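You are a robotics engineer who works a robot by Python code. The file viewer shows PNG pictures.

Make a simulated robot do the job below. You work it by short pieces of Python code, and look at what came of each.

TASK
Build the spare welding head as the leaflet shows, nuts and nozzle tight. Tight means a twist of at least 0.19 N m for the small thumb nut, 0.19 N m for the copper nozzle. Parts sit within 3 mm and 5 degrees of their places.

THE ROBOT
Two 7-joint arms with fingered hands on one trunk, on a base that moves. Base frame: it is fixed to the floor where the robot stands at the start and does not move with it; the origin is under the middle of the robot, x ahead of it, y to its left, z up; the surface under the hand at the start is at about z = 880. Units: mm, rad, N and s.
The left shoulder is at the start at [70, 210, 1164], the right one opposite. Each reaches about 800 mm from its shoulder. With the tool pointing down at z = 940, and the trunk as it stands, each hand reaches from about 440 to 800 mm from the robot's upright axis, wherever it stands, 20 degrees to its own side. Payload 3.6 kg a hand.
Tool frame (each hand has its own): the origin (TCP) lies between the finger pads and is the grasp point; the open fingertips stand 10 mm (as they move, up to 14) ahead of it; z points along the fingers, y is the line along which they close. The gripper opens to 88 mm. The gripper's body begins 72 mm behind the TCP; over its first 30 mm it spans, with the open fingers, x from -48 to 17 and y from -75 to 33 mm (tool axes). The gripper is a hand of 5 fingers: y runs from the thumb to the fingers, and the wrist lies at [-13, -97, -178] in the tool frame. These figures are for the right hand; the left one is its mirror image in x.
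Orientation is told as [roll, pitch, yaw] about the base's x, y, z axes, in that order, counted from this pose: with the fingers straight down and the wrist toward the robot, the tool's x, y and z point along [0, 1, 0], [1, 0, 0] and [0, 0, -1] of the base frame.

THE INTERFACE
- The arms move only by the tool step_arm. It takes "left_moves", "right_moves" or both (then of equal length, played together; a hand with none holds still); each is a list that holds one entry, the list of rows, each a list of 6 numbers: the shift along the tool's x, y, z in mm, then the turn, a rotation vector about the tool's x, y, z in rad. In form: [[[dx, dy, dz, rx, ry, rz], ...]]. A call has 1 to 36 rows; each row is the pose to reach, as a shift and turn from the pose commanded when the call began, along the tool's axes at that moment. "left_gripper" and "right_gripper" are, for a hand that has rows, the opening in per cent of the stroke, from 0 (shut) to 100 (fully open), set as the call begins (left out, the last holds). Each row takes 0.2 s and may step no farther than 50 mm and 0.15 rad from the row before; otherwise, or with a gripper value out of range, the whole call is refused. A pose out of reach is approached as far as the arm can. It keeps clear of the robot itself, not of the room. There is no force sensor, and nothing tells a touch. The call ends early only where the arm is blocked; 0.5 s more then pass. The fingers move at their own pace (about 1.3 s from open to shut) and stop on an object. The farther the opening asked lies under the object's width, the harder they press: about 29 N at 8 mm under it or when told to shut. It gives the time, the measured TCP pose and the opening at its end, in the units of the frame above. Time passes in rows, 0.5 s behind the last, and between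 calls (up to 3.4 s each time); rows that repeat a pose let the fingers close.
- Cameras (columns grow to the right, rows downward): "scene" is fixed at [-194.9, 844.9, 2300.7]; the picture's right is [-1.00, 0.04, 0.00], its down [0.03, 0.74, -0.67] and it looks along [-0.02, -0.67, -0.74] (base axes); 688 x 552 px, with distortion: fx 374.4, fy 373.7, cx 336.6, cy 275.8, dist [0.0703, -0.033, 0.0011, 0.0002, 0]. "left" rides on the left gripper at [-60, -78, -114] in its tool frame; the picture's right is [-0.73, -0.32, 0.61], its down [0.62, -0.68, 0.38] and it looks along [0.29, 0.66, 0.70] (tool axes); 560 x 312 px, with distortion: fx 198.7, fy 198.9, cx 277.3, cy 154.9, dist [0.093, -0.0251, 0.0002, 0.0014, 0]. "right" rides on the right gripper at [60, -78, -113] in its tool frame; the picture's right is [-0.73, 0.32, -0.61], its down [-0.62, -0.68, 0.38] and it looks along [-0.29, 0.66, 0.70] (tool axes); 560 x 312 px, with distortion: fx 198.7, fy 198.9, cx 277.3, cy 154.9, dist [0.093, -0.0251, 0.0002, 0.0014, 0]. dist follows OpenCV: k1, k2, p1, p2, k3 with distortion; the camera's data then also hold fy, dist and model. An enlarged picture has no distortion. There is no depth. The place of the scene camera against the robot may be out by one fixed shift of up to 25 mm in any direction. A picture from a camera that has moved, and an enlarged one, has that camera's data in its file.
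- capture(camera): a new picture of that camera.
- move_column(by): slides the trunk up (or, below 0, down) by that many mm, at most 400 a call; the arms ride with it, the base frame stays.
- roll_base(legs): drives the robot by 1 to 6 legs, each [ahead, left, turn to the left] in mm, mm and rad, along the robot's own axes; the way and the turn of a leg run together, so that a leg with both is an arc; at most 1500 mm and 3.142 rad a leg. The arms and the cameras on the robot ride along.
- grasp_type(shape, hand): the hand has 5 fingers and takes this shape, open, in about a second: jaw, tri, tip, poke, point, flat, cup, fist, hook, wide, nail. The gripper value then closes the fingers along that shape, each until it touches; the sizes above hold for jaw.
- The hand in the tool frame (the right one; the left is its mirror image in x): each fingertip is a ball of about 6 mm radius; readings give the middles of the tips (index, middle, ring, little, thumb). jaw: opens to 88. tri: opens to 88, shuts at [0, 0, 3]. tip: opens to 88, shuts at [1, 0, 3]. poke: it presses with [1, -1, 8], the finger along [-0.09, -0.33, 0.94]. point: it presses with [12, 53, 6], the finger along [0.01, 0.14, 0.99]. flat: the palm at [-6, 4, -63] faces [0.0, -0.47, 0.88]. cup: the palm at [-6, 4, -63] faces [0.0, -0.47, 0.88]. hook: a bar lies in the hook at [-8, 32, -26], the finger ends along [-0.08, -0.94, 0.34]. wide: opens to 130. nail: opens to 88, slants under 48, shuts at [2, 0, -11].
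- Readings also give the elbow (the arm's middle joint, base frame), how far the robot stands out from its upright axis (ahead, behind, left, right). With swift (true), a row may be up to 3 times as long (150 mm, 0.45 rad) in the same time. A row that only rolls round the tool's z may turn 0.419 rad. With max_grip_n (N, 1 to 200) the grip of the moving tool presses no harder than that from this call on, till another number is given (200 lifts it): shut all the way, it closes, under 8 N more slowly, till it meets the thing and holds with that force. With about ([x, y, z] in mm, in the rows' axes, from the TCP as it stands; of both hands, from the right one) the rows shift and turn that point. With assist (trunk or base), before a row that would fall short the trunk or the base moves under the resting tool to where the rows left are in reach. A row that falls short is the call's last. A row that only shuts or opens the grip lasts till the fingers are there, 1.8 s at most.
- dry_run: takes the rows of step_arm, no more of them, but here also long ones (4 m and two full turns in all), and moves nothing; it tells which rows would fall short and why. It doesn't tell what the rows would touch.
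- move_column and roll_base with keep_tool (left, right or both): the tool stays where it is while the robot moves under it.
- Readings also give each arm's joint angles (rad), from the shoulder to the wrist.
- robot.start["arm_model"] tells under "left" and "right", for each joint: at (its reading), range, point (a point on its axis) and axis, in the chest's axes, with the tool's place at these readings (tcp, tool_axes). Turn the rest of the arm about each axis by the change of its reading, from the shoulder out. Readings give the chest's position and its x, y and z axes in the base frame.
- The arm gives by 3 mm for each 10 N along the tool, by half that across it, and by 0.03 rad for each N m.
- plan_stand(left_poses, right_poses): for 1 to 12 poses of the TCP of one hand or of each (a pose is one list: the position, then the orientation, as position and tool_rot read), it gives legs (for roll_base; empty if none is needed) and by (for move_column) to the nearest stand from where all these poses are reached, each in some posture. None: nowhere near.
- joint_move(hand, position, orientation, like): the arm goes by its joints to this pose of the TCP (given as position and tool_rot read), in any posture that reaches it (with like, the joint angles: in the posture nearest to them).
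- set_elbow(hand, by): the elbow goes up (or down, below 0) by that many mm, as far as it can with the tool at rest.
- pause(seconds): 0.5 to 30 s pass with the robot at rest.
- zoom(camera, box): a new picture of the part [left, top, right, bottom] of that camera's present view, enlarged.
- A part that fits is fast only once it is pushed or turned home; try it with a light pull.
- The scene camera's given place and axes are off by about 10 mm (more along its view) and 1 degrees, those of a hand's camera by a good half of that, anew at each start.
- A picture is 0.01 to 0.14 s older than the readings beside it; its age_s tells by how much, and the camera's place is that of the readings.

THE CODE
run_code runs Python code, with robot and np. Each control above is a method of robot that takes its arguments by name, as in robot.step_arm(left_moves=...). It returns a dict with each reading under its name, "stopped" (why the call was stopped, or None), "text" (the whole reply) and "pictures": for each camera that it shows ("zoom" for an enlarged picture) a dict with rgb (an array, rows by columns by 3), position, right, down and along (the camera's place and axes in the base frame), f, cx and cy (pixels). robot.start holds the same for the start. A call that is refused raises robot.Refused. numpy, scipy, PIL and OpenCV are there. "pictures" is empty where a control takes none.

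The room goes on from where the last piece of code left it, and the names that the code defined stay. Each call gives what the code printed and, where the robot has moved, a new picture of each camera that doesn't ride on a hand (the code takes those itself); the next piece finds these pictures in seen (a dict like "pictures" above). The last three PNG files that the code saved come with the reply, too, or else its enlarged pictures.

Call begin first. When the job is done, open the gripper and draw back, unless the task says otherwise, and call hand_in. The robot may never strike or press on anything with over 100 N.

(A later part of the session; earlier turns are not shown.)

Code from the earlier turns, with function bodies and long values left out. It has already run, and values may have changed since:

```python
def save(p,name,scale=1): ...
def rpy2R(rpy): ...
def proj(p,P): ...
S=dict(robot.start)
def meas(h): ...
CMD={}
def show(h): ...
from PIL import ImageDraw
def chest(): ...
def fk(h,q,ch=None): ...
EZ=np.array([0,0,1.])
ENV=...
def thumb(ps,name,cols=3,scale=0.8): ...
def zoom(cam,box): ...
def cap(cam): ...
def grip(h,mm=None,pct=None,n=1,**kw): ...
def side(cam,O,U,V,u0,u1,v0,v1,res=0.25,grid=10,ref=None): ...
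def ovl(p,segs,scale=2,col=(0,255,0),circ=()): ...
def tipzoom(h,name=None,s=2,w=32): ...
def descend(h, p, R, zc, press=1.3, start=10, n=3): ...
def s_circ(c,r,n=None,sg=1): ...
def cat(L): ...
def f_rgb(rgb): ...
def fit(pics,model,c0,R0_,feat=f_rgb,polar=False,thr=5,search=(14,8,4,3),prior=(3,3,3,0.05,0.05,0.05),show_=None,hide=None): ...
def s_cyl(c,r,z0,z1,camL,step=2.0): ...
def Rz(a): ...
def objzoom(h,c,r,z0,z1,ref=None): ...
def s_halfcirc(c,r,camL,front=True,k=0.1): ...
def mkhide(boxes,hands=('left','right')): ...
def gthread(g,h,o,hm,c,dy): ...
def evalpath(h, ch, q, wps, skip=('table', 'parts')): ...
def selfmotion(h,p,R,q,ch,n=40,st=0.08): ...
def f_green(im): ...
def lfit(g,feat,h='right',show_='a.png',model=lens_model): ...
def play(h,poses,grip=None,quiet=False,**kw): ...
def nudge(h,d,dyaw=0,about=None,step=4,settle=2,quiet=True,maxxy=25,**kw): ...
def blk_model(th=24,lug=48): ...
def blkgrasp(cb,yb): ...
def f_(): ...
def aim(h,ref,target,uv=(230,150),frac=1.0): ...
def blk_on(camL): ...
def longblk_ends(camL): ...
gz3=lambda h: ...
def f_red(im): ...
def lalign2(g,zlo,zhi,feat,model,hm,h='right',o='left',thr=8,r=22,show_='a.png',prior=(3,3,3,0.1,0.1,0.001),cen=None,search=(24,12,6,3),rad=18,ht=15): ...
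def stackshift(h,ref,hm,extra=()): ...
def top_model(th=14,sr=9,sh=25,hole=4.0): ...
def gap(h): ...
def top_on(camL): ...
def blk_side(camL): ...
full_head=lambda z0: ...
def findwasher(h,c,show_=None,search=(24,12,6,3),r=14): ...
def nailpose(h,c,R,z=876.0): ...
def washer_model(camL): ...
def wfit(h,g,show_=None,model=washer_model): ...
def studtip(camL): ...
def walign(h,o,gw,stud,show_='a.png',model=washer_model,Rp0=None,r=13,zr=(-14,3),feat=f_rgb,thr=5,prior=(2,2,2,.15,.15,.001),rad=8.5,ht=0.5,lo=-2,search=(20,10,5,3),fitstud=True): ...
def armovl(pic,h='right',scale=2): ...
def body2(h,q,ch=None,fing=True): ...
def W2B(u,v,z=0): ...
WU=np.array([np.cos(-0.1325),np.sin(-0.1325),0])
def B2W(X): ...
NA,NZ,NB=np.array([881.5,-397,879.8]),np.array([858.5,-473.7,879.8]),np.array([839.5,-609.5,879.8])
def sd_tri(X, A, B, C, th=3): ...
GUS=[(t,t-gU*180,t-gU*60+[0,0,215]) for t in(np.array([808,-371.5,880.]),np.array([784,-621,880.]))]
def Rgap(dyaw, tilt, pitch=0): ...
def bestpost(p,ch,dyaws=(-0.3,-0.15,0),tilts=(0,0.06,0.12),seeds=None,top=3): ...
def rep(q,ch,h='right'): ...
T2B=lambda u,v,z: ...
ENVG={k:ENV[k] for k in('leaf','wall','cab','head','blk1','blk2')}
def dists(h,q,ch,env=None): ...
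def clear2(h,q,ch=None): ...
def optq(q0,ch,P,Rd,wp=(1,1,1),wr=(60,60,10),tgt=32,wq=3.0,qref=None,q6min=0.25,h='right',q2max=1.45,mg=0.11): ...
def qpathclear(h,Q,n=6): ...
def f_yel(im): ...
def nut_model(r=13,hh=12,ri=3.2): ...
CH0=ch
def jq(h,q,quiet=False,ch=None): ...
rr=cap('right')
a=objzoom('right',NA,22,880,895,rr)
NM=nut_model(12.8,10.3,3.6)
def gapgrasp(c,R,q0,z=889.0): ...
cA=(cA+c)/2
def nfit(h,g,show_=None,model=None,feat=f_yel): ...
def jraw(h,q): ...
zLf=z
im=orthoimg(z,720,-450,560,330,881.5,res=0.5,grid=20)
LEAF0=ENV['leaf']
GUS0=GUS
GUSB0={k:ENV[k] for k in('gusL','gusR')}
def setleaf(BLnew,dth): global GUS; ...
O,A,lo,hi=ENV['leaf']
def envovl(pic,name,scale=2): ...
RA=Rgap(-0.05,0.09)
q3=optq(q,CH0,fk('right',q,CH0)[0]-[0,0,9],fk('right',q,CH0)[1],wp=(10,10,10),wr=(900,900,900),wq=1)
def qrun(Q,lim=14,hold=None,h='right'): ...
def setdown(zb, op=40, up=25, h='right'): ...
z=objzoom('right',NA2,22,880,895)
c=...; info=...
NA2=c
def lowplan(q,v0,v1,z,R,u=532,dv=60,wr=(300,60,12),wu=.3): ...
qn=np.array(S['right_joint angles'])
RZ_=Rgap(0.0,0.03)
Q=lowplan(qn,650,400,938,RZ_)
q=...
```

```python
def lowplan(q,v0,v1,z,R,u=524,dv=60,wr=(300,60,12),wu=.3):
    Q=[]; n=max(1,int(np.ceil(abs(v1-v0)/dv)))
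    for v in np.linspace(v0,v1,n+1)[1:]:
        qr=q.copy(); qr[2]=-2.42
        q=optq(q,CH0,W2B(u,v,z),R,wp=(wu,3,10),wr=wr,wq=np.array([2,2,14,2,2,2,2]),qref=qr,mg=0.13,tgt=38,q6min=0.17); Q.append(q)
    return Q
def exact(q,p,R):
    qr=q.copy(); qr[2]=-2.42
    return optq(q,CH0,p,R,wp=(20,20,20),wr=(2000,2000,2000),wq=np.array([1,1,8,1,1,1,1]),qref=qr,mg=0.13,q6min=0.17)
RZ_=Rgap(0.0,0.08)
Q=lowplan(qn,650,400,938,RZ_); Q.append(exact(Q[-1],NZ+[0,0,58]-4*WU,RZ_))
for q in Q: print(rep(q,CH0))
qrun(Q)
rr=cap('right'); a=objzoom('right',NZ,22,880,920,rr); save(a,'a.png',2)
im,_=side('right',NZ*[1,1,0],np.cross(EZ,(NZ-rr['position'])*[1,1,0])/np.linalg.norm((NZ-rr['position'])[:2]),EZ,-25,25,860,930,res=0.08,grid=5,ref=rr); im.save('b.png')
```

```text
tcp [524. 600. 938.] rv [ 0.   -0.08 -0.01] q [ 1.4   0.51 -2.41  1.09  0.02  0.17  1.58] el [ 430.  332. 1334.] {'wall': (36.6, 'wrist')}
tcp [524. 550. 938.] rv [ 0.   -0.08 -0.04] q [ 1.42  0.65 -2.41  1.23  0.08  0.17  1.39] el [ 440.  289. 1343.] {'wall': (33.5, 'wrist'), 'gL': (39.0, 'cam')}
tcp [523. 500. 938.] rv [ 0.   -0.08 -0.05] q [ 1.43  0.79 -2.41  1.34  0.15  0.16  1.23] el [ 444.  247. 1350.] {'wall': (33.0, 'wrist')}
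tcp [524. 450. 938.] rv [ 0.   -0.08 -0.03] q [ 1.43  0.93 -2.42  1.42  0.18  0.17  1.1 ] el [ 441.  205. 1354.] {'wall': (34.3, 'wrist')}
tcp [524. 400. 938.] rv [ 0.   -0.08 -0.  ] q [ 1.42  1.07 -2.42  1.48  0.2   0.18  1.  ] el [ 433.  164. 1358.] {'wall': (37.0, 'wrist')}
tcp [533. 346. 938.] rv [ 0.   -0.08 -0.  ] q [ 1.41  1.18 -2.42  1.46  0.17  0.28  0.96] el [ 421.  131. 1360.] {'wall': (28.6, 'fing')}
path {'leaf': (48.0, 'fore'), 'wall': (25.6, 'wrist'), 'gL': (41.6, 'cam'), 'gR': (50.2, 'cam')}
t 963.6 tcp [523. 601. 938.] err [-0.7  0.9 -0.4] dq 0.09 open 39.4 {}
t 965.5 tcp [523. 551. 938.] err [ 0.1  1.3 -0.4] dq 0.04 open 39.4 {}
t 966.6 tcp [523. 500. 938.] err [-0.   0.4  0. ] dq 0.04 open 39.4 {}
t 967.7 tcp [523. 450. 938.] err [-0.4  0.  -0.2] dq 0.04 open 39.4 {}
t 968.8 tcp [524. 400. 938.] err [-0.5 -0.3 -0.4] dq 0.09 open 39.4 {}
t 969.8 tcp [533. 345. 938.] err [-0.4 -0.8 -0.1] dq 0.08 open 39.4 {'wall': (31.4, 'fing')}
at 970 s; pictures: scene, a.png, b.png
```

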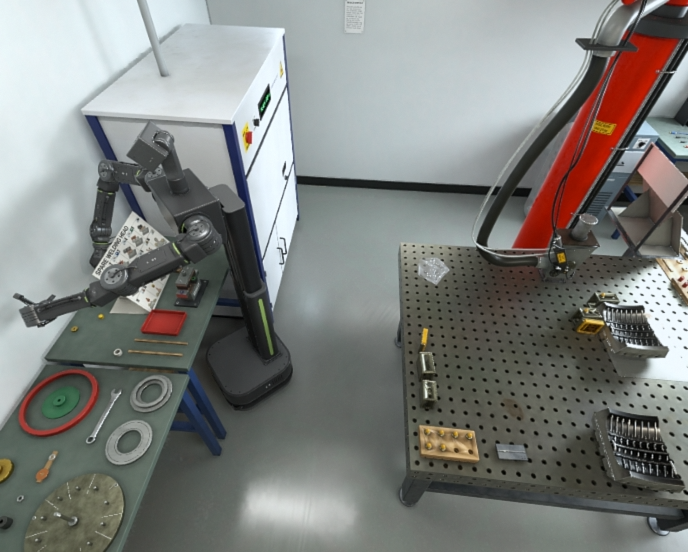

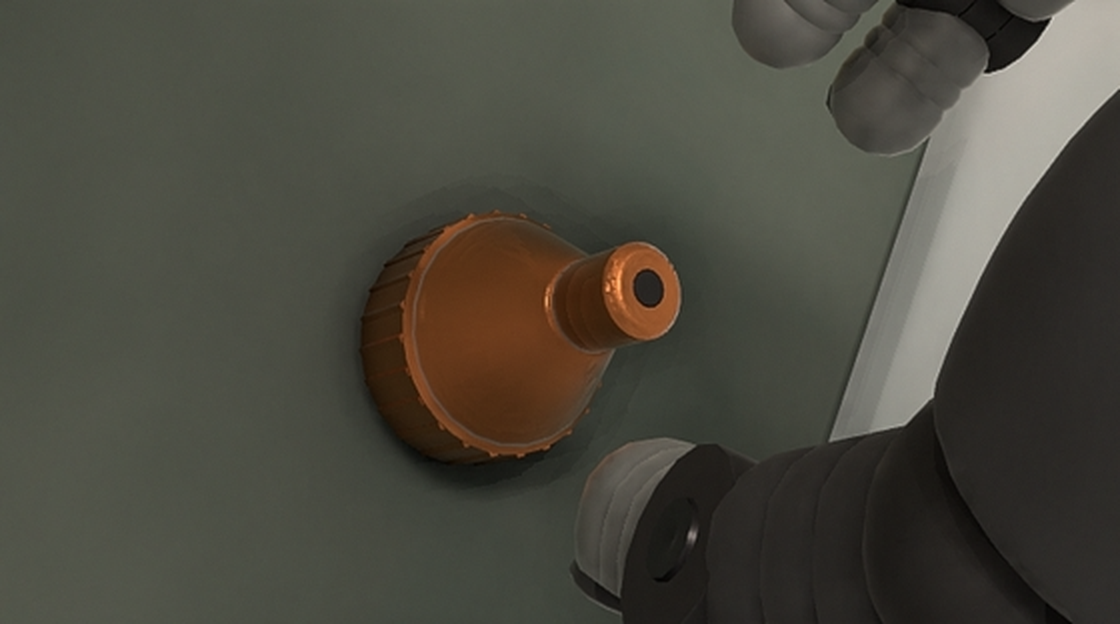

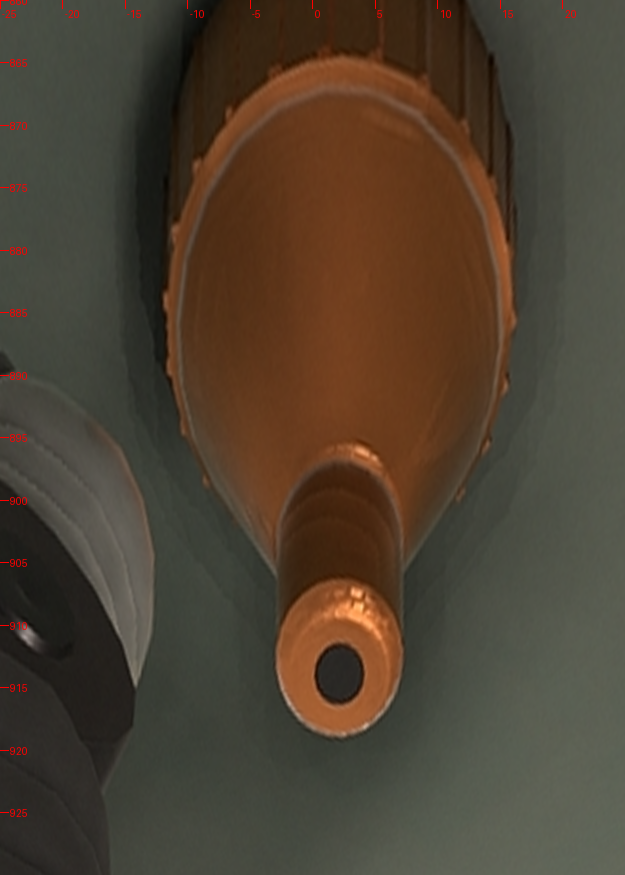

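```python
def f_cop(im):
    im=im.astype(float); return (150*(im[...,0]-0.5*(im[...,1]+im[...,2]))/(im.sum(2)/3+15)).clip(0,90)[...,None]
def f_cop2(im): return np.concatenate([f_cop(im),0.8*f_rgb(im)[...,:1]],2)
def noz_model(r=13.4,hb=11,H=38,rn=5.0):
    def m(camL):
        L=[s_halfcirc([0,0,0.4],r,camL,True),s_halfcirc([0,0,hb-0.5],r,camL,True),s_cyl((0,0),r,0,hb,camL,1.2),s_cyl((0,0),rn,H-8,H,camL,0.9),s_halfcirc([0,0,H-0.6],rn,camL,False),s_circ([0,0,H],2.0,16)]
        return cat(L)
    return m
res_=[]
for hb in(9,10,11,12):
    for H in(36,37,38,39,40):
        c,Rp,info=fit([a],noz_model(13.4,hb,H),W2B(535,344,879.8),np.eye(3),f_cop2,False,6,search=(24,12,6,3),prior=(4,4,.2,.001,.001,.001),hide=mkhide([],('right',))); res_.append((info[0][1]/info[0][0],hb,H,c))
res_.sort(key=lambda a:-a[0])
for r_ in res_[:5]: print(round(r_[0],2),r_[1:3],B2W(r_[3]).round(1))
ZM=noz_model(13.4,*res_[0][1:3]); cZ,Rp,info=fit([a],ZM,res_[0][3],np.eye(3),f_cop2,False,6,search=(6,3),prior=(4,4,.2,.001,.001,.001),hide=mkhide([],('right',)),show_='a.png')
```

```text
0.65 (10, 36) [534.5 346.1 879.8]
0.63 (10, 40) [534.5 346.1 879.8]
0.6 (10, 38) [534.5 346.1 879.8]
0.6 (10, 39) [534.5 346.1 879.8]
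0.56 (10, 37) [534.5 346.1 879.8]
at 970 s; pictures: a.png
```

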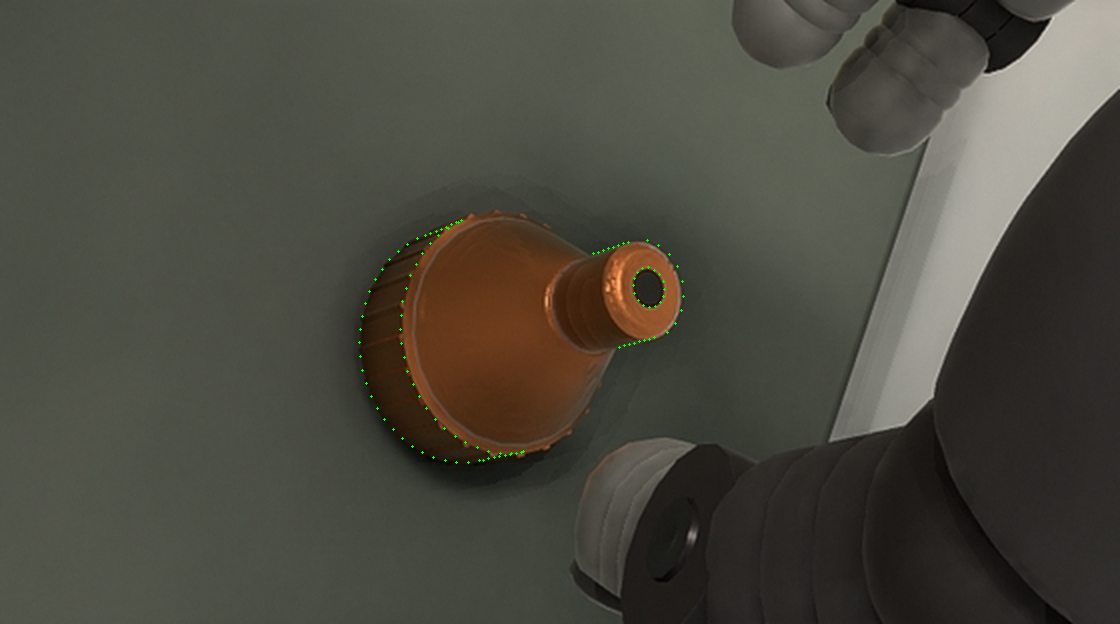

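```python
RZ_=Rgap(0.0,0.06); pZ=gapgrasp(cZ,RZ_,None)
qn=np.array(S['right_joint angles']); q1=exact(qn,pZ+[0,0,18],RZ_); print(rep(q1,CH0)); print(rep(exact(q1,pZ,RZ_),CH0))
qrun([q1]); CMD['right']=(pZ+[0,0,18],RZ_)
z=objzoom('right',cZ,24,880,918)
c,Rp,info=fit([z],ZM,cZ,np.eye(3),f_cop2,False,6,search=(16,8,4,3),prior=(4,4,.2,.001,.001,.001),hide=mkhide([],('right',))); print(B2W(c).round(1),info)
cZ=(cZ+c)/2; cZ[2]=879.8; pZ=gapgrasp(cZ,RZ_,None)
descend('right',pZ,RZ_,890.0,press=1.3,start=9,n=2); print({k:v for k,v in clear2('right',S['right_joint angles']).items() if v[0]<40})
BOXT=[232,150,352,217]; zs=[zoom('right',BOXT)]
grip('right',pct=0,n=4,max_grip_n=10); zs.append(zoom('right',BOXT))
nudge('right',[0,0,8],step=1.5); zs.append(zoom('right',BOXT)); print(gap('right'))
thumb(zs,'a.png',3,0.9)
```

```text
tcp [534. 346. 907.] rv [ 0.   -0.06  0.  ] q [ 1.29  1.08 -2.41  1.32  0.4   0.35  0.77] el [ 426.  154. 1339.] {'wall': (23.8, 'wrist')}
tcp [534. 346. 889.] rv [ 0.   -0.06  0.  ] q [ 1.24  1.03 -2.42  1.25  0.53  0.38  0.67] el [ 427.  167. 1326.] {'wall': (23.8, 'wrist')}
path {'leaf': (50.2, 'fore'), 'wall': (20.6, 'wrist'), 'gR': (46.3, 'cam')}
t 971.4 tcp [535. 346. 908.] err [ 0.8 -0.6  0.7] dq 0.06 open 39.4 {'wall': (25.6, 'wrist')}
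[535.7 346.7 879.8] [(105, 64)]
descend: bias [-0.3  0.2 -0.1] now [ 857.7 -471.9  891.2] cmd [ 856.6 -472.7  888.7]
{'wall': (23.2, 'wrist')}
right opening 19.6 [[8.3, 12.8, 3.1], [-7.5, 14.0, 2.9], [-1.2, -19.3, 2.2]]
33.2
at 978 s; pictures: scene, a.png
```

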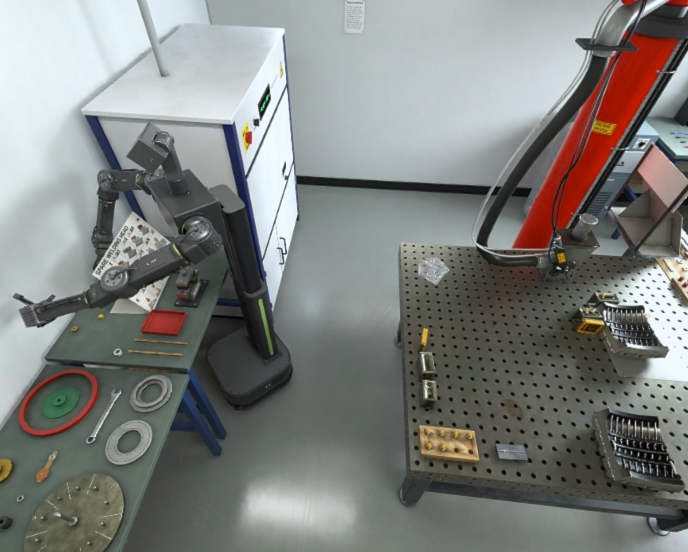

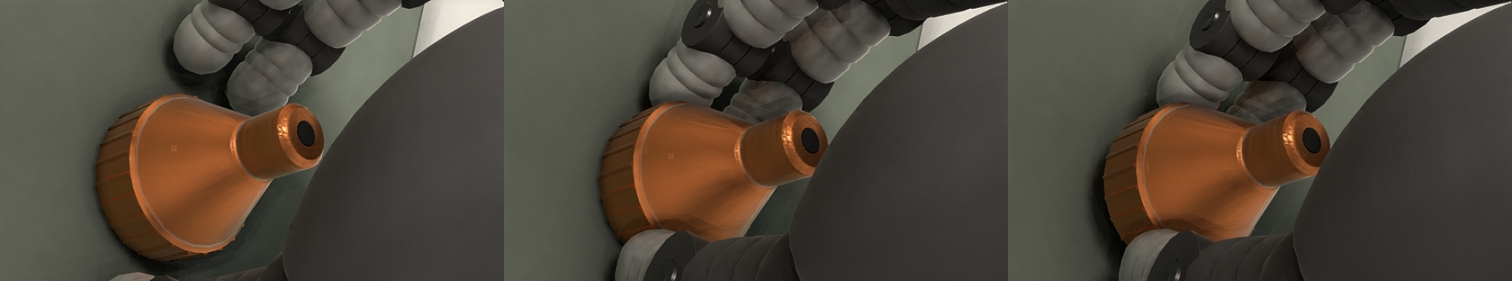

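```python
qn=np.array(S['right_joint angles']); Q=lowplan(qn,346,590,899,RZ_,u=526,dv=65,wr=(400,200,12),wu=0.6)
for q in Q: print(rep(q,CH0))
qrun(Q,hold=28); zs=[zoom('right',BOXT)]
setdown(891.0,op=42,up=46)
NZ2=W2B(526,590,879.8); z=objzoom('right',NZ2,26,880,918)
c,Rp,info=fit([z],ZM,NZ2,np.eye(3),f_cop2,False,6,search=(40,24,12,6,3),prior=(4,4,.2,.001,.001,.001),hide=mkhide([],('right',)),show_='a.png'); print(B2W(c).round(1),info); NZ2=c
```

```text
tcp [526. 407. 899.] rv [-0.   -0.06  0.02] q [ 1.29  0.95 -2.4   1.32  0.57  0.25  0.71] el [ 434.  194. 1330.] {'wall': (34.2, 'wrist')}
tcp [526. 468. 899.] rv [-0.   -0.06  0.02] q [ 1.31  0.8  -2.41  1.25  0.62  0.2   0.78] el [ 438.  241. 1324.] {'wall': (34.4, 'wrist')}
tcp [526. 529. 899.] rv [-0.   -0.06  0.  ] q [ 1.31  0.63 -2.43  1.12  0.53  0.21  0.99] el [ 433.  292. 1316.] {'wall': (32.2, 'wrist'), 'gL': (32.0, 'cam')}
tcp [526. 590. 899.] rv [-0.   -0.06  0.02] q [ 1.28  0.46 -2.43  0.94  0.35  0.23  1.29] el [ 417.  340. 1302.] {'wall': (34.5, 'fing')}
path {'leaf': (45.9, 'fore'), 'wall': (23.0, 'wrist'), 'gL': (34.2, 'cam'), 'gR': (45.3, 'cam')}
t 979.3 tcp [527. 406. 901.] err [ 0.6 -0.9  1.6] dq 0.06 open 19.0 {'wall': (34.6, 'wrist')}
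t 980.4 tcp [526. 468. 898.] err [ 0.5  0.3 -0.8] dq 0.08 open 19.0 {'wall': (33.1, 'wrist')}
t 981.6 tcp [527. 528. 899.] err [ 1.4 -1.   0.3] dq 0.05 open 17.9 {'wall': (31.1, 'wrist'), 'gL': (33.2, 'cam')}
t 982.7 tcp [526. 590. 899.] err [ 0.1 -0.5  0.1] dq 0.04 open 17.9 {}
right t 984.1 pos [ 880.8 -230.7  891.1] rpy [-0.062 -0.002  1.418] open 17.9 err [ 1.1 -0.7  1. ] [ 0.    -0.002  0.002]
{'wall': (34.7, 'fing')}
right opening 41.7 [[7.2, 26.5, 2.9], [-6.6, 26.8, 2.8], [-0.3, -26.6, 4.0]]
[526.9 587.  879.8] [(108, 66)]
at 988 s; pictures: scene, a.png
```

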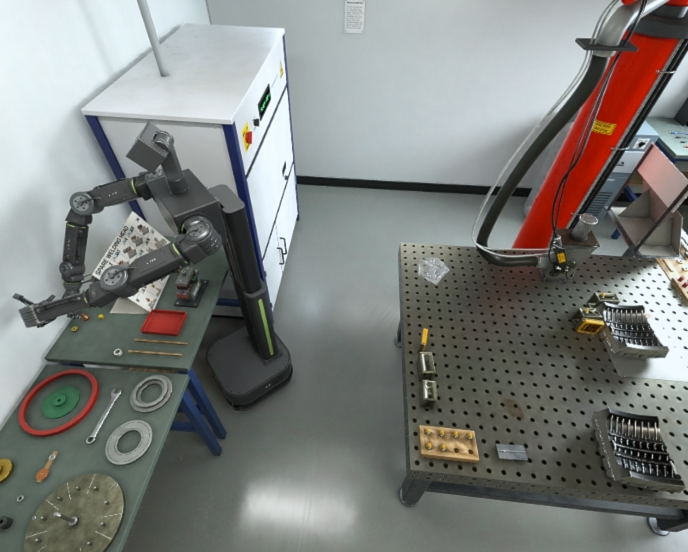

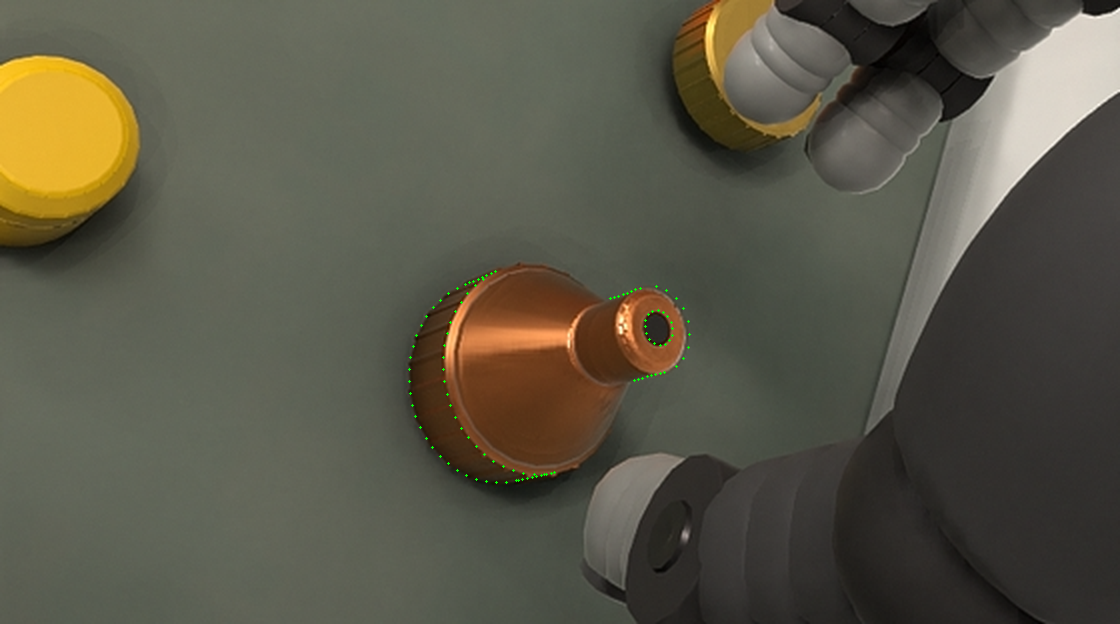

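```python
import inspect,time
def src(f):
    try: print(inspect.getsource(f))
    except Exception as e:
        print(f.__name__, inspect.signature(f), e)
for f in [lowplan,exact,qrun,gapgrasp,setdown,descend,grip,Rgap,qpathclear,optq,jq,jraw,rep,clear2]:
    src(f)
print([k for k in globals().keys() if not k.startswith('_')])
```

```text
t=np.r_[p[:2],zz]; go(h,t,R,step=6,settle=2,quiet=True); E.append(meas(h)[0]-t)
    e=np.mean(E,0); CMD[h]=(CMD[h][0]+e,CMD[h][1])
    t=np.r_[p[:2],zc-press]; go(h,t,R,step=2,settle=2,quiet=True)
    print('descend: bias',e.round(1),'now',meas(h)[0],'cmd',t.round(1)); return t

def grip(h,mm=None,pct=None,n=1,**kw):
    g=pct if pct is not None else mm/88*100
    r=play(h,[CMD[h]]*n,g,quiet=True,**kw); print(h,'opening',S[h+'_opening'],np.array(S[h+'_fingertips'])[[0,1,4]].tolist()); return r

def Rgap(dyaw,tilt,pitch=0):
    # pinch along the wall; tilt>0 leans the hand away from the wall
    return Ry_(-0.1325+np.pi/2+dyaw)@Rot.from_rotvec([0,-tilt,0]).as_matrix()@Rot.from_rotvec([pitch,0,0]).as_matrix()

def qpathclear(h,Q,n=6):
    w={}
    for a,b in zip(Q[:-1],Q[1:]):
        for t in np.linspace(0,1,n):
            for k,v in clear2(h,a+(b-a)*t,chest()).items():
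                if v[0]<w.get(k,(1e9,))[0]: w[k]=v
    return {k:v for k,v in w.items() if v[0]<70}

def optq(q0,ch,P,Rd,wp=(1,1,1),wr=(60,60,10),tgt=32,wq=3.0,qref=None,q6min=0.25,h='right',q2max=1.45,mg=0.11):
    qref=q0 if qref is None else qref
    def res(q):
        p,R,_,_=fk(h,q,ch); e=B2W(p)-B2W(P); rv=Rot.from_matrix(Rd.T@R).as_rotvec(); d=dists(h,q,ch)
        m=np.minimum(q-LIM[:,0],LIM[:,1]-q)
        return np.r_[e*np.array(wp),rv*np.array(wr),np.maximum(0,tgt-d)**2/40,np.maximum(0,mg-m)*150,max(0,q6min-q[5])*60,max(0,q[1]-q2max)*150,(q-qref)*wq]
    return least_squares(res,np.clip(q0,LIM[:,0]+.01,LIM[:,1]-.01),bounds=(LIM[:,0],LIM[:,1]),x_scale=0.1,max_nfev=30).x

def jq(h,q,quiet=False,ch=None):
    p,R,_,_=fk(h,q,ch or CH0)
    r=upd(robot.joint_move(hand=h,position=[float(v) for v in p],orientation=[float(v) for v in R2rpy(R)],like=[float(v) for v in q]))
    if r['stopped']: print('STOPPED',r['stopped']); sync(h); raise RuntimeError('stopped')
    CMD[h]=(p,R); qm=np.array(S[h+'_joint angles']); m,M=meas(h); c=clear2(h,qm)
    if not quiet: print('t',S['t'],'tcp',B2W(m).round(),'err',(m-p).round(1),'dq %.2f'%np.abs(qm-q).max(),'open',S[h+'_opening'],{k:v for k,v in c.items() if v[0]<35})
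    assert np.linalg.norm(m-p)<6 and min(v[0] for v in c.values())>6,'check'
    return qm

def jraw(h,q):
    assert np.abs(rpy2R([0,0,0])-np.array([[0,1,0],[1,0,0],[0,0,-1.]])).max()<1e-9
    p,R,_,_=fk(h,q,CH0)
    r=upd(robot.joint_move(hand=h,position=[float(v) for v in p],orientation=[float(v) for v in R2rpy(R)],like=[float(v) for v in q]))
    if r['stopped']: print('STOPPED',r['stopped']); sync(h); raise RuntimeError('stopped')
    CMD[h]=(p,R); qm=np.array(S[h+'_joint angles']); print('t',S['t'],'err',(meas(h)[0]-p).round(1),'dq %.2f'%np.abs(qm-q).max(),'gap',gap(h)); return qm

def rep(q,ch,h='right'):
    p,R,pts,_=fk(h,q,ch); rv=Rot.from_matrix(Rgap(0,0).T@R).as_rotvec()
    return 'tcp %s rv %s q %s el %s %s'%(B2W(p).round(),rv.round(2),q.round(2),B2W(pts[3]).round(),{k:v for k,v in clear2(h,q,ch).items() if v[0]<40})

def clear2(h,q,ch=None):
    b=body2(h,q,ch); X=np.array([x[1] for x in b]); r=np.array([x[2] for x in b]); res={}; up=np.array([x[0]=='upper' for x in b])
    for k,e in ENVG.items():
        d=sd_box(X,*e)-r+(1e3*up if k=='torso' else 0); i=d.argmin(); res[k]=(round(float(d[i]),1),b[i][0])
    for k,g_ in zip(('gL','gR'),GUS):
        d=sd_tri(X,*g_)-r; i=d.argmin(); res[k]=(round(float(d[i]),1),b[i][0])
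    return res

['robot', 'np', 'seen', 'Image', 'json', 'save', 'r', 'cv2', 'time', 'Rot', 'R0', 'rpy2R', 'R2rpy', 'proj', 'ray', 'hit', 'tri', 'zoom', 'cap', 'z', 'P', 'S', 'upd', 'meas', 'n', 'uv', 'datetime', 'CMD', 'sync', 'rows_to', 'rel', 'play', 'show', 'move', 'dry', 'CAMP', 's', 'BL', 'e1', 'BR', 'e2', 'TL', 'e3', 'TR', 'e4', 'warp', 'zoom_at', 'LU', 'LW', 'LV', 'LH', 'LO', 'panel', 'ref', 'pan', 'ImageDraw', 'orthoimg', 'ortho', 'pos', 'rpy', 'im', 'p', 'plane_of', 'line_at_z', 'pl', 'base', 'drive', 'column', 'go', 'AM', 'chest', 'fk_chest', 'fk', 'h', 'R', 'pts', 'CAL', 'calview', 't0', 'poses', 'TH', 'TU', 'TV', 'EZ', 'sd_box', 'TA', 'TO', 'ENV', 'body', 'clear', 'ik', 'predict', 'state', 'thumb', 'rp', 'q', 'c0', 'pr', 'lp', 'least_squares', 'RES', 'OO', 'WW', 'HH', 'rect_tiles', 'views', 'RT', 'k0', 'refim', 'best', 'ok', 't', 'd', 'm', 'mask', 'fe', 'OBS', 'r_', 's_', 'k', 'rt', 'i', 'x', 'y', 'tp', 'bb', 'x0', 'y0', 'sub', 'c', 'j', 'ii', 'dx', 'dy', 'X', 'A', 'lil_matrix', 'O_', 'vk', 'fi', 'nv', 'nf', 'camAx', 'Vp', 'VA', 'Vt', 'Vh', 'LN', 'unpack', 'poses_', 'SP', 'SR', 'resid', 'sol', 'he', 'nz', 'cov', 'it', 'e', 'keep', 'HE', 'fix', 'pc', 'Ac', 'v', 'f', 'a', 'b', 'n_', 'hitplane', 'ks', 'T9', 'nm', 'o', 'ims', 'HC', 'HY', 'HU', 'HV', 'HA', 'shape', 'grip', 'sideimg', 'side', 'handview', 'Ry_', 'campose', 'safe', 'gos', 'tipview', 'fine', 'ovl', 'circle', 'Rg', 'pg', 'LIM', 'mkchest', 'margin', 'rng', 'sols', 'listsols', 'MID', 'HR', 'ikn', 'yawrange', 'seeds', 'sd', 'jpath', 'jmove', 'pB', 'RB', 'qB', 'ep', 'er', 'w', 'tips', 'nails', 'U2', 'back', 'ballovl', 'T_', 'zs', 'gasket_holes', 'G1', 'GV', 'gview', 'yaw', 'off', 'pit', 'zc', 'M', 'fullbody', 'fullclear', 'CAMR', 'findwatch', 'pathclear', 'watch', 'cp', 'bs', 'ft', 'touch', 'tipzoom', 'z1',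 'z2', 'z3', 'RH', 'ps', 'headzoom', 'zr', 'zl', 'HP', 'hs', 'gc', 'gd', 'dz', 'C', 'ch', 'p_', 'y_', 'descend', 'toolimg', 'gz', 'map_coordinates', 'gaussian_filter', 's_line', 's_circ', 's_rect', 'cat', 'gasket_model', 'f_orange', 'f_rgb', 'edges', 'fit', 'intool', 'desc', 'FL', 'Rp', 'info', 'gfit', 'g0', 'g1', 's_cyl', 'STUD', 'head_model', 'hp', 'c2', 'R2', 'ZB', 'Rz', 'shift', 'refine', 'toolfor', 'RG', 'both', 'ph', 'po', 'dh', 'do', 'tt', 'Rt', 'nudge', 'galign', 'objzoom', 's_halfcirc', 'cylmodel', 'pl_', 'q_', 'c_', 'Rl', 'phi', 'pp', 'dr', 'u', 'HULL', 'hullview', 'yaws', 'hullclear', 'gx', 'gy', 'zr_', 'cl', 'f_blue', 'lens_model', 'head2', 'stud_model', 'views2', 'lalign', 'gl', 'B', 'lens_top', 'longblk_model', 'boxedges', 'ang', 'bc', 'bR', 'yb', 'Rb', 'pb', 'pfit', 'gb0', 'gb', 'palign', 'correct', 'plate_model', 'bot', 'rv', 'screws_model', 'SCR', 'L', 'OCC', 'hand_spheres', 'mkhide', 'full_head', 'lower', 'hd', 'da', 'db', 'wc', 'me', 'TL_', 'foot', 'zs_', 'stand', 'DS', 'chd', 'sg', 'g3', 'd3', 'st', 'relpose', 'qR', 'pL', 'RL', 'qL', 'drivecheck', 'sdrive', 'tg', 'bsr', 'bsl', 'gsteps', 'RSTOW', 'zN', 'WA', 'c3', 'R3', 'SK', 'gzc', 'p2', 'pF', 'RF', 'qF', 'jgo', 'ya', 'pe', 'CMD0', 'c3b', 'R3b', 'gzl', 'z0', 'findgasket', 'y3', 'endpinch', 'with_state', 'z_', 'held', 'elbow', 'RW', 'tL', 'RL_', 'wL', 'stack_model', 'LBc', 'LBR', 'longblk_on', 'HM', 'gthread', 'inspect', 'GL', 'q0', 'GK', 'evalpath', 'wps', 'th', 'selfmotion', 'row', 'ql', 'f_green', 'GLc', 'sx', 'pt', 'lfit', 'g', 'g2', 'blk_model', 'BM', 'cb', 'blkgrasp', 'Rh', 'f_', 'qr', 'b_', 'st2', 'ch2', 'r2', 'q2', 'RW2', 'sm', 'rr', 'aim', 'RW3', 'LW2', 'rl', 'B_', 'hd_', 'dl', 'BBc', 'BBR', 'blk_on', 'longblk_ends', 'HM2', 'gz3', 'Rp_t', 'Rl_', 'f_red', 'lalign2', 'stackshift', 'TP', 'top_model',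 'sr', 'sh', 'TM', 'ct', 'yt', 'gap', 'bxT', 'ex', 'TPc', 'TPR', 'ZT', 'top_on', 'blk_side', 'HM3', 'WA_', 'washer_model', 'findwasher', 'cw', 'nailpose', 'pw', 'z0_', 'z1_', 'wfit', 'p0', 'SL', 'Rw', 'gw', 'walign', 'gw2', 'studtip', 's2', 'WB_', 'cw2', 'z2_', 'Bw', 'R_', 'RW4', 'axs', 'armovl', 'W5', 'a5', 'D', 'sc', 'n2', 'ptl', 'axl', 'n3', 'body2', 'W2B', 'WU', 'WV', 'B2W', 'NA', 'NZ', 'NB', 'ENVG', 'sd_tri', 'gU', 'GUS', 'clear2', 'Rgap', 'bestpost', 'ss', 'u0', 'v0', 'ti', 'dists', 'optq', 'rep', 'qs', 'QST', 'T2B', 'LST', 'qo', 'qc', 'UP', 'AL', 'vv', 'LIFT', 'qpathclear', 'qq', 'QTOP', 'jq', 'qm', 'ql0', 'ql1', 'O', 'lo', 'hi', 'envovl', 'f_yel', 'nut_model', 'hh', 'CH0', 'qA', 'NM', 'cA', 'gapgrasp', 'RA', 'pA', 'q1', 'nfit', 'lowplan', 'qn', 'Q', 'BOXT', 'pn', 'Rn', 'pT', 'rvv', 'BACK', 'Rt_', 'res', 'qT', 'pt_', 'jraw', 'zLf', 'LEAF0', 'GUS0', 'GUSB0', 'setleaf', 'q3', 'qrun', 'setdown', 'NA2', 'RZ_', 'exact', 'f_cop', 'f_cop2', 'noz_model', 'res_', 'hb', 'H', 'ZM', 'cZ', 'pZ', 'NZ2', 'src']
at 988 s; pictures: none, as the robot has not moved
```

```python
qn=np.array(S['right_joint angles']); print(rep(qn,CH0)); print(B2W(NB),B2W(cA),B2W(cZ), chest()[0], CH0[0])
Q=lowplan(qn,590,270,938,Rgap(0,0.06))
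for q in Q: print(rep(q,CH0))
print(qpathclear('right',[qn]+Q))
for dy,ti in [(0,0.06),(0,0.0),(-0.15,0.06),(0.15,0.06)]:
    R_=Rgap(dy,ti); pB=gapgrasp(NB,R_,None)
    for zz in (938,889):
        q_=exact(Q[-1],np.r_[pB[:2],zz],R_); print(dy,ti,zz,rep(q_,CH0))
```

```text
tcp [522. 589. 936.] rv [ 0.   -0.07  0.02] q [ 1.43  0.51 -2.48  1.14  0.37  0.15  1.3 ] el [ 431.  331. 1341.] {'wall': (38.9, 'fing')}
[536.047 208.547 879.8  ] [548.76  425.001 879.8  ] [535.1   346.438 879.8  ] [ 283.5 -381.7 1404.2] [ 279.  -381.6 1402.7]
tcp [523. 537. 938.] rv [ 0.   -0.06 -0.02] q [ 1.43  0.68 -2.44  1.26  0.22  0.16  1.28] el [ 442.  281. 1347.] {'wall': (33.0, 'wrist'), 'gL': (39.6, 'cam')}
tcp [523. 483. 938.] rv [ 0.   -0.06 -0.02] q [ 1.43  0.83 -2.43  1.37  0.21  0.16  1.17] el [ 444.  234. 1352.] {'wall': (33.0, 'wrist')}
tcp [524. 430. 938.] rv [-0.   -0.06  0.01] q [ 1.43  0.99 -2.42  1.45  0.21  0.17  1.08] el [ 439.  189. 1356.] {'wall': (35.1, 'wrist')}
tcp [524. 377. 938.] rv [-0.   -0.06  0.01] q [ 1.42  1.12 -2.42  1.48  0.18  0.22  1.01] el [ 428.  148. 1359.] {'wall': (35.6, 'wrist')}
tcp [526. 323. 938.] rv [-0.   -0.06  0.01] q [ 1.4   1.24 -2.42  1.47  0.13  0.31  0.97] el [ 414.  115. 1362.] {'wall': (33.1, 'wrist'), 'gR': (31.4, 'cam')}
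tcp [524. 270. 938.] rv [ 0.   -0.06 -0.04] q [ 1.38  1.33 -2.42  1.44  0.08  0.42  0.9 ] el [ 400.   88. 1365.] {'wall': (31.6, 'wrist'), 'gR': (31.4, 'cam')}
{'leaf': (45.2, 'fore'), 'wall': (27.8, 'wrist'), 'cab': (68.5, 'elbow'), 'gL': (41.5, 'cam'), 'gR': (27.8, 'cam')}
0 0.06 938 tcp [536. 209. 938.] rv [ 0.   -0.06  0.  ] q [ 1.32  1.39 -2.42  1.31  0.15  0.57  0.81] el [ 388.   71. 1365.] {'wall': (22.2, 'wrist')}
0 0.06 889 tcp [536. 209. 889.] rv [ 0.   -0.06  0.  ] q [ 1.09  1.22 -2.39  1.11  0.49  0.65  0.58] el [ 403.  108. 1327.] {'leaf': (33.1, 'fore'), 'wall': (22.2, 'wrist')}
0 0.0 938 tcp [536. 209. 938.] rv [-0. -0.  0.] q [ 1.31  1.36 -2.42  1.26  0.12  0.64  0.89] el [ 393.   79. 1362.] {'wall': (11.5, 'wrist')}
0 0.0 889 tcp [536. 209. 889.] rv [ 0. -0.  0.] q [ 1.06  1.19 -2.37  1.05  0.42  0.72  0.69] el [ 404.  114. 1321.] {'leaf': (37.8, 'fore'), 'wall': (11.5, 'wrist')}
-0.15 0.06 938 tcp [536. 209. 938.] rv [ 0.   -0.06  0.15] q [ 1.33  1.43 -2.42  1.38  0.24  0.46  0.82] el [ 382.   63. 1368.] {'leaf': (37.8, 'fore'), 'wall': (21.2, 'fing')}
-0.15 0.06 889 tcp [536. 209. 889.] rv [ 0.   -0.06  0.15] q [ 1.12  1.24 -2.44  1.19  0.67  0.56  0.52] el [ 402.  103. 1333.] {'leaf': (25.6, 'fore'), 'wall': (21.2, 'fing')}
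0.15 0.06 938 tcp [536. 209. 938.] rv [-0.   -0.06 -0.15] q [ 1.31  1.35 -2.42  1.24  0.08  0.68  0.77] el [ 395.   81. 1361.] {'wall': (8.0, 'wrist')}
0.15 0.06 889 tcp [536. 209. 889.] rv [-0.   -0.06 -0.15] q [ 1.07  1.18 -2.38  1.03  0.37  0.75  0.58] el [ 405.  117. 1321.] {'leaf': (39.5, 'fore'), 'wall': (8.0, 'wrist')}
at 988 s; pictures: none, as the robot has not moved
```

```python
grip('right',40,n=1,max_grip_n=200)
qrun(Q)
zB=objzoom('right',NB,32,879,895); save(zB,'a.png') if False else None
cB,RBf,info=fit([zB],NM,NB,np.eye(3),f_yel,False,6,search=(30,16,8,4,3),prior=(6,6,0.01,1e-4,1e-4,1e-4),show_='a.png',hide=mkhide([],('right',)))
print(cB,B2W(cB),info)
```

```text
right opening 40.9 [[7.1, 25.6, 2.8], [-7.5, 25.7, 2.6], [0.3, -27.0, 2.4]]
path {'leaf': (45.2, 'fore'), 'wall': (27.8, 'wrist'), 'cab': (68.6, 'elbow'), 'gL': (41.6, 'cam'), 'gR': (27.8, 'cam')}
t 990.6 tcp [523. 537. 938.] err [ 0.2 -0.2  0.5] dq 0.09 open 40.6 {'wall': (34.7, 'wrist')}
t 991.7 tcp [522. 482. 938.] err [-1.1 -1.  -0.2] dq 0.06 open 40.6 {}
t 992.8 tcp [524. 431. 939.] err [-0.1  1.2  0.8] dq 0.03 open 40.6 {}
t 993.9 tcp [524. 377. 939.] err [0.7 0.6 0.8] dq 0.03 open 40.6 {}
t 995.0 tcp [526. 323. 938.] err [-0.1 -0.5 -0.3] dq 0.03 open 40.6 {'gR': (29.6, 'cam')}
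t 996.0 tcp [525. 270. 938.] err [ 0.9 -0.1 -0.2] dq 0.05 open 40.6 {'wall': (34.4, 'wrist'), 'gR': (29.8, 'cam')}
[ 838.336 -606.899  879.8  ] [534.55  210.971 879.8  ] [(73, 62)]
at 996 s; pictures: scene, a.png
```

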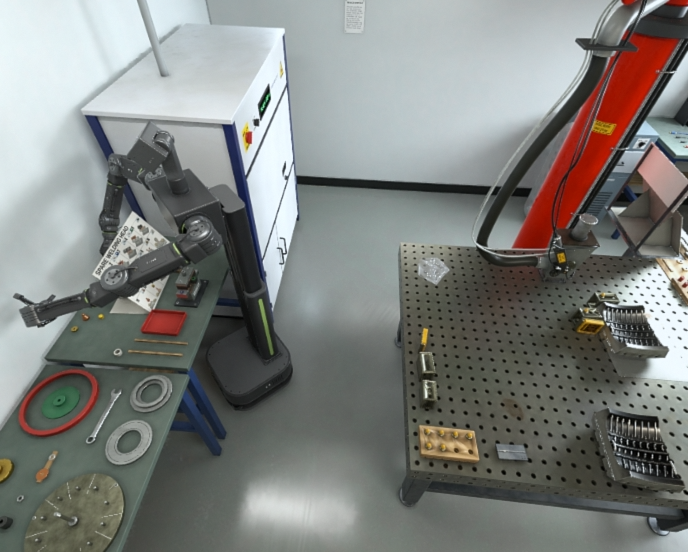

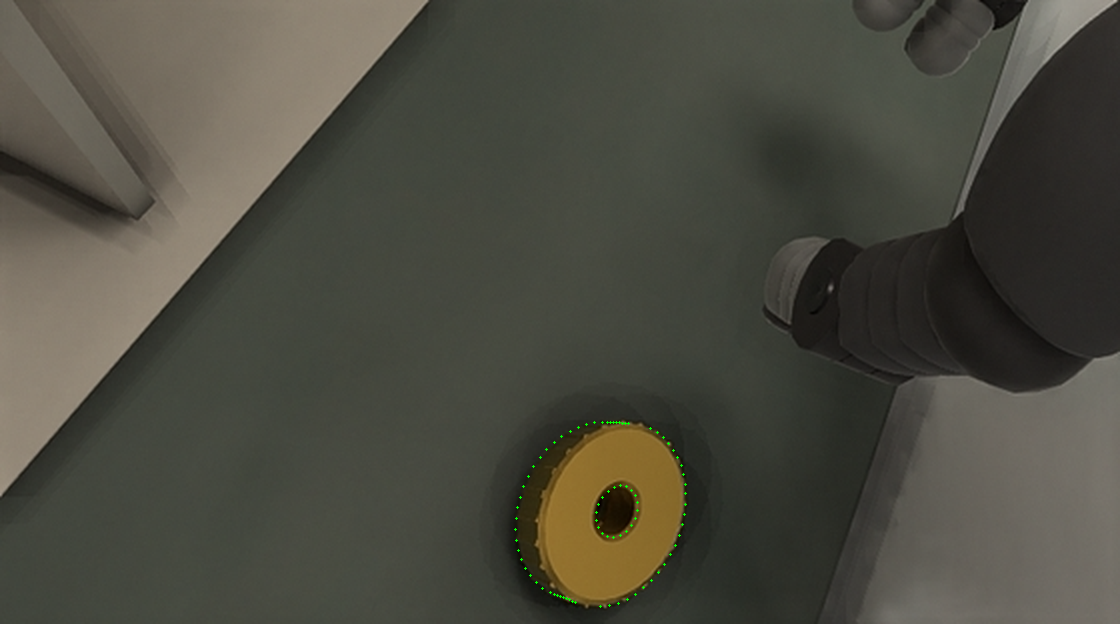

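```python
RB_=Rgap(0,0.06); pB=gapgrasp(cB,RB_,None)
qn=np.array(S['right_joint angles']); q1=exact(Q[-1],np.r_[pB[:2],930],RB_); print(rep(q1,CH0))
q2=exact(q1,np.r_[pB[:2],912],RB_); print(rep(q2,CH0))
qrun([q1,q2]); CMD['right']=(np.r_[pB[:2],912],RB_)
zB=objzoom('right',cB,32,879,895)
cB2,RBf,info=fit([zB],NM,cB,np.eye(3),f_yel,False,6,search=(30,16,8,4,3),prior=(6,6,0.01,1e-4,1e-4,1e-4),show_='a.png',hide=mkhide([],('right',)))
print(cB2,B2W(cB2),info)
```

```text
tcp [534. 211. 930.] rv [ 0.   -0.06  0.  ] q [ 1.28  1.37 -2.42  1.29  0.21  0.57  0.76] el [ 392.   77. 1360.] {'wall': (23.7, 'wrist')}
tcp [534. 211. 912.] rv [ 0.   -0.06  0.  ] q [ 1.2   1.3  -2.42  1.22  0.36  0.6   0.66] el [ 399.   92. 1348.] {'leaf': (39.4, 'fore'), 'wall': (23.7, 'wrist')}
path {'leaf': (39.9, 'fore'), 'wall': (20.5, 'wrist'), 'cab': (55.2, 'elbow'), 'gR': (29.8, 'cam')}
t 997.0 tcp [536. 210. 929.] err [ 1.5 -0.9 -0.7] dq 0.09 open 40.6 {'wall': (25.2, 'wrist')}
t 998.9 tcp [534. 211. 910.] err [-0.7 -0.2 -1.6] dq 0.14 open 40.6 {'wall': (25.9, 'wrist')}
[ 839.077 -605.598  879.8  ] [535.112 212.358 879.8  ] [(71, 51)]
at 999 s; pictures: scene, a.png
```

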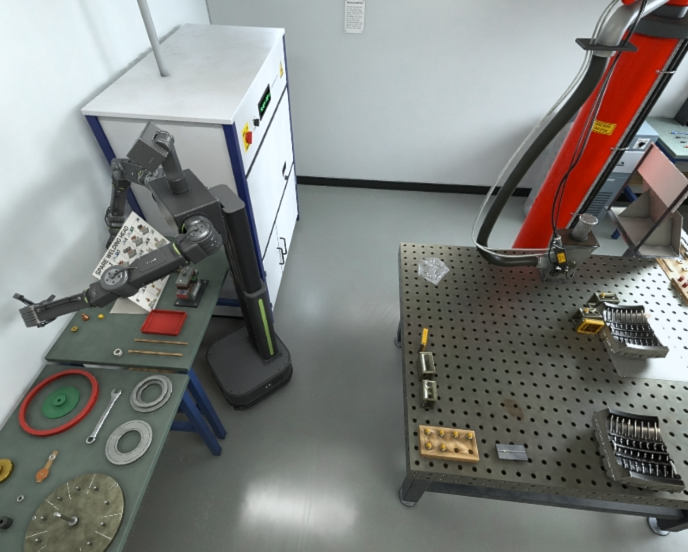

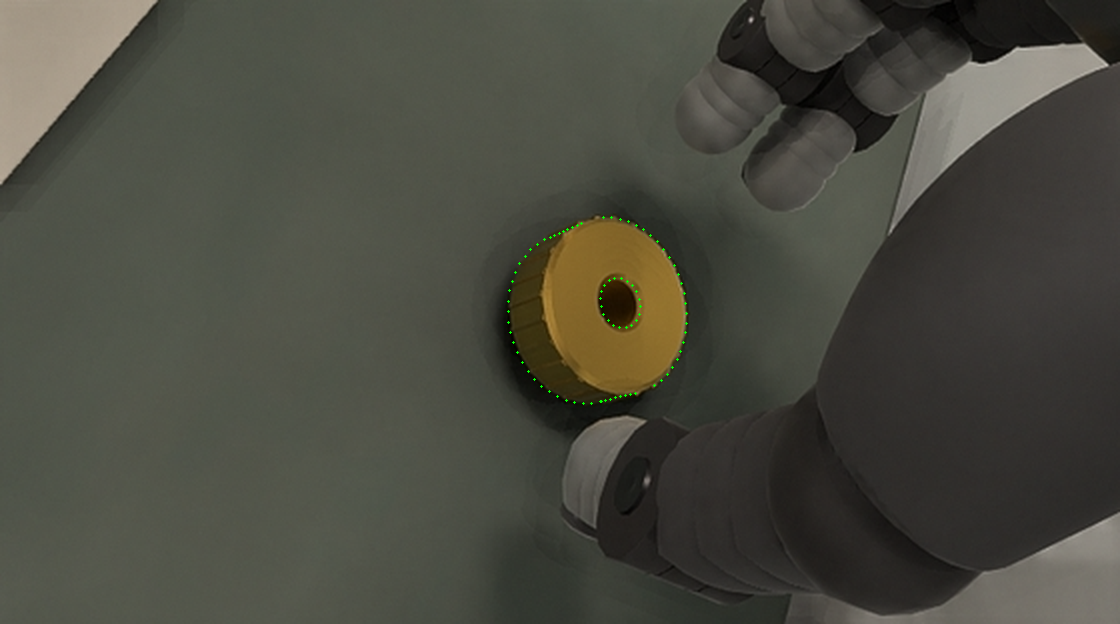

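```python
pB=gapgrasp((cB+cB2)/2*0.4+cB2*0.6,RB_,None)
descend('right',pB,RB_,890.0,press=1.3,start=9,n=2)
print(rep(np.array(S['right_joint angles']),CH0))
grip('right',pct=0,n=4,max_grip_n=10); print('gap',gap('right'))
nudge('right',[0,0,9],step=4); print('gap',gap('right'))
z_=tipzoom('right',w=28); save(z_,'a.png')
qn=np.array(S['right_joint angles'])
Q=lowplan(qn,212,528,901,Rgap(0,0.06),u=528)
for q in Q: print(rep(q,CH0))
print(qpathclear('right',[qn]+Q))
```

```text
descend: bias [-0.2 -0.3  0.7] now [ 839.6 -605.4  890.6] cmd [ 838.8 -605.8  888.7]
tcp [531. 214. 894.] rv [-0.   -0.06  0.  ] q [ 0.97  1.28 -2.17  1.17  0.31  0.59  0.67] el [ 394.   92. 1328.] {'leaf': (28.2, 'fore'), 'wall': (28.1, 'wrist')}
right opening 17.3 [[7.8, 14.5, 4.0], [-7.4, 13.3, 2.6], [0.2, -19.8, 2.9]]
gap 33.7
gap 30.4
tcp [526. 265. 901.] rv [ 0.   -0.08 -0.06] q [ 1.23  1.21 -2.42  1.29  0.39  0.49  0.62] el [ 410.  115. 1341.] {'leaf': (34.4, 'fore'), 'wall': (29.4, 'wrist'), 'gR': (29.5, 'cam')}
tcp [532. 317. 901.] rv [ 0.   -0.05  0.04] q [ 1.23  1.14 -2.36  1.31  0.39  0.37  0.76] el [ 419.  137. 1335.] {'wall': (27.1, 'wrist'), 'gR': (25.2, 'cam')}
tcp [527. 370. 901.] rv [-0.   -0.06  0.02] q [ 1.27  1.04 -2.38  1.34  0.49  0.28  0.72] el [ 429.  166. 1333.] {'wall': (33.5, 'wrist')}
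tcp [527. 423. 901.] rv [-0.   -0.06  0.02] q [ 1.3   0.92 -2.39  1.31  0.55  0.23  0.76] el [ 436.  203. 1329.] {'wall': (33.6, 'wrist')}
tcp [527. 475. 901.] rv [-0.   -0.06  0.02] q [ 1.3   0.79 -2.38  1.24  0.51  0.19  0.88] el [ 438.  242. 1323.] {'wall': (33.6, 'wrist')}
tcp [528. 528. 901.] rv [-0.   -0.06  0.01] q [ 1.32  0.64 -2.42  1.13  0.53  0.2   0.99] el [ 434.  289. 1317.] {'wall': (32.5, 'wrist'), 'gL': (32.6, 'cam')}
{'leaf': (32.2, 'fore'), 'wall': (22.6, 'wrist'), 'cab': (63.7, 'elbow'), 'gL': (37.1, 'cam'), 'gR': (22.1, 'cam')}
at 1005 s; pictures: scene, a.png
```

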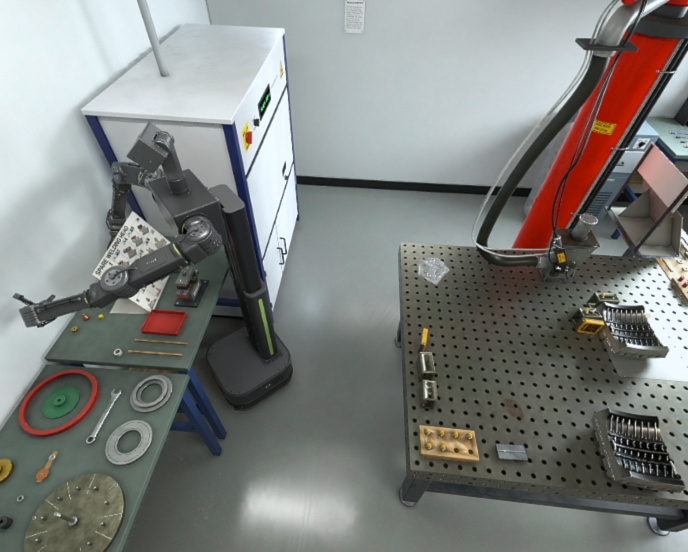

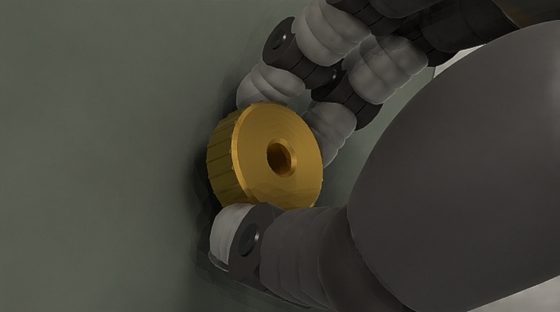

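```python
qrun(Q,hold=26)
print('gap',gap('right'))
z_=tipzoom('right',w=28); save(z_,'b.png')
setdown(891.0)
c_=W2B(528,528,879.8)
zB=objzoom('right',c_,32,879,895)
NB2,RBf,info=fit([zB],NM,c_,np.eye(3),f_yel,False,6,search=(40,20,8,4,3),prior=(6,6,0.01,1e-4,1e-4,1e-4),show_='a.png',hide=mkhide([],('right',)))
print(NB2,B2W(NB2),info)
```

```text
path {'leaf': (32.2, 'fore'), 'wall': (22.6, 'wrist'), 'cab': (63.7, 'elbow'), 'gL': (37.1, 'cam'), 'gR': (22.1, 'cam')}
t 1005.9 tcp [526. 265. 902.] err [-0.4  0.2  0.9] dq 0.06 open 16.1 {'wall': (29.3, 'wrist'), 'gR': (30.7, 'cam')}
t 1006.9 tcp [532. 318. 901.] err [-0.   0.8  0.1] dq 0.04 open 16.1 {'wall': (26.8, 'palm'), 'gR': (26.4, 'cam')}
t 1008.0 tcp [528. 370. 902.] err [0.8 0.3 0.7] dq 0.10 open 15.7 {'wall': (34.3, 'wrist')}
t 1009.0 tcp [527. 423. 901.] err [ 0.7 -0.2  0.4] dq 0.06 open 16.1 {'wall': (33.7, 'fing')}
t 1010.1 tcp [527. 476. 902.] err [0.1 0.5 0.8] dq 0.03 open 14.6 {'wall': (34.7, 'wrist')}
t 1011.2 tcp [528. 528. 902.] err [0.5 0.1 0.6] dq 0.03 open 14.6 {'wall': (32.6, 'fing'), 'gL': (33.0, 'cam')}
gap 28.4
right t 1013.0 pos [ 873.7 -290.9  889.9] rpy [-0.062 -0.001  1.42 ] open 14.8 err [0.3 0.8 0.3] [ 0.     0.002 -0.004]
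{'wall': (34.0, 'wrist'), 'gL': (28.4, 'cam')}
right opening 39.0 [[6.6, 24.5, 2.5], [-6.2, 27.3, 3.1], [1.3, -29.3, 3.2]]
[ 874.271 -285.085  879.8  ] [527.654 534.712 879.8  ] [(76, 53)]
at 1017 s; pictures: scene, b.png, a.png
```

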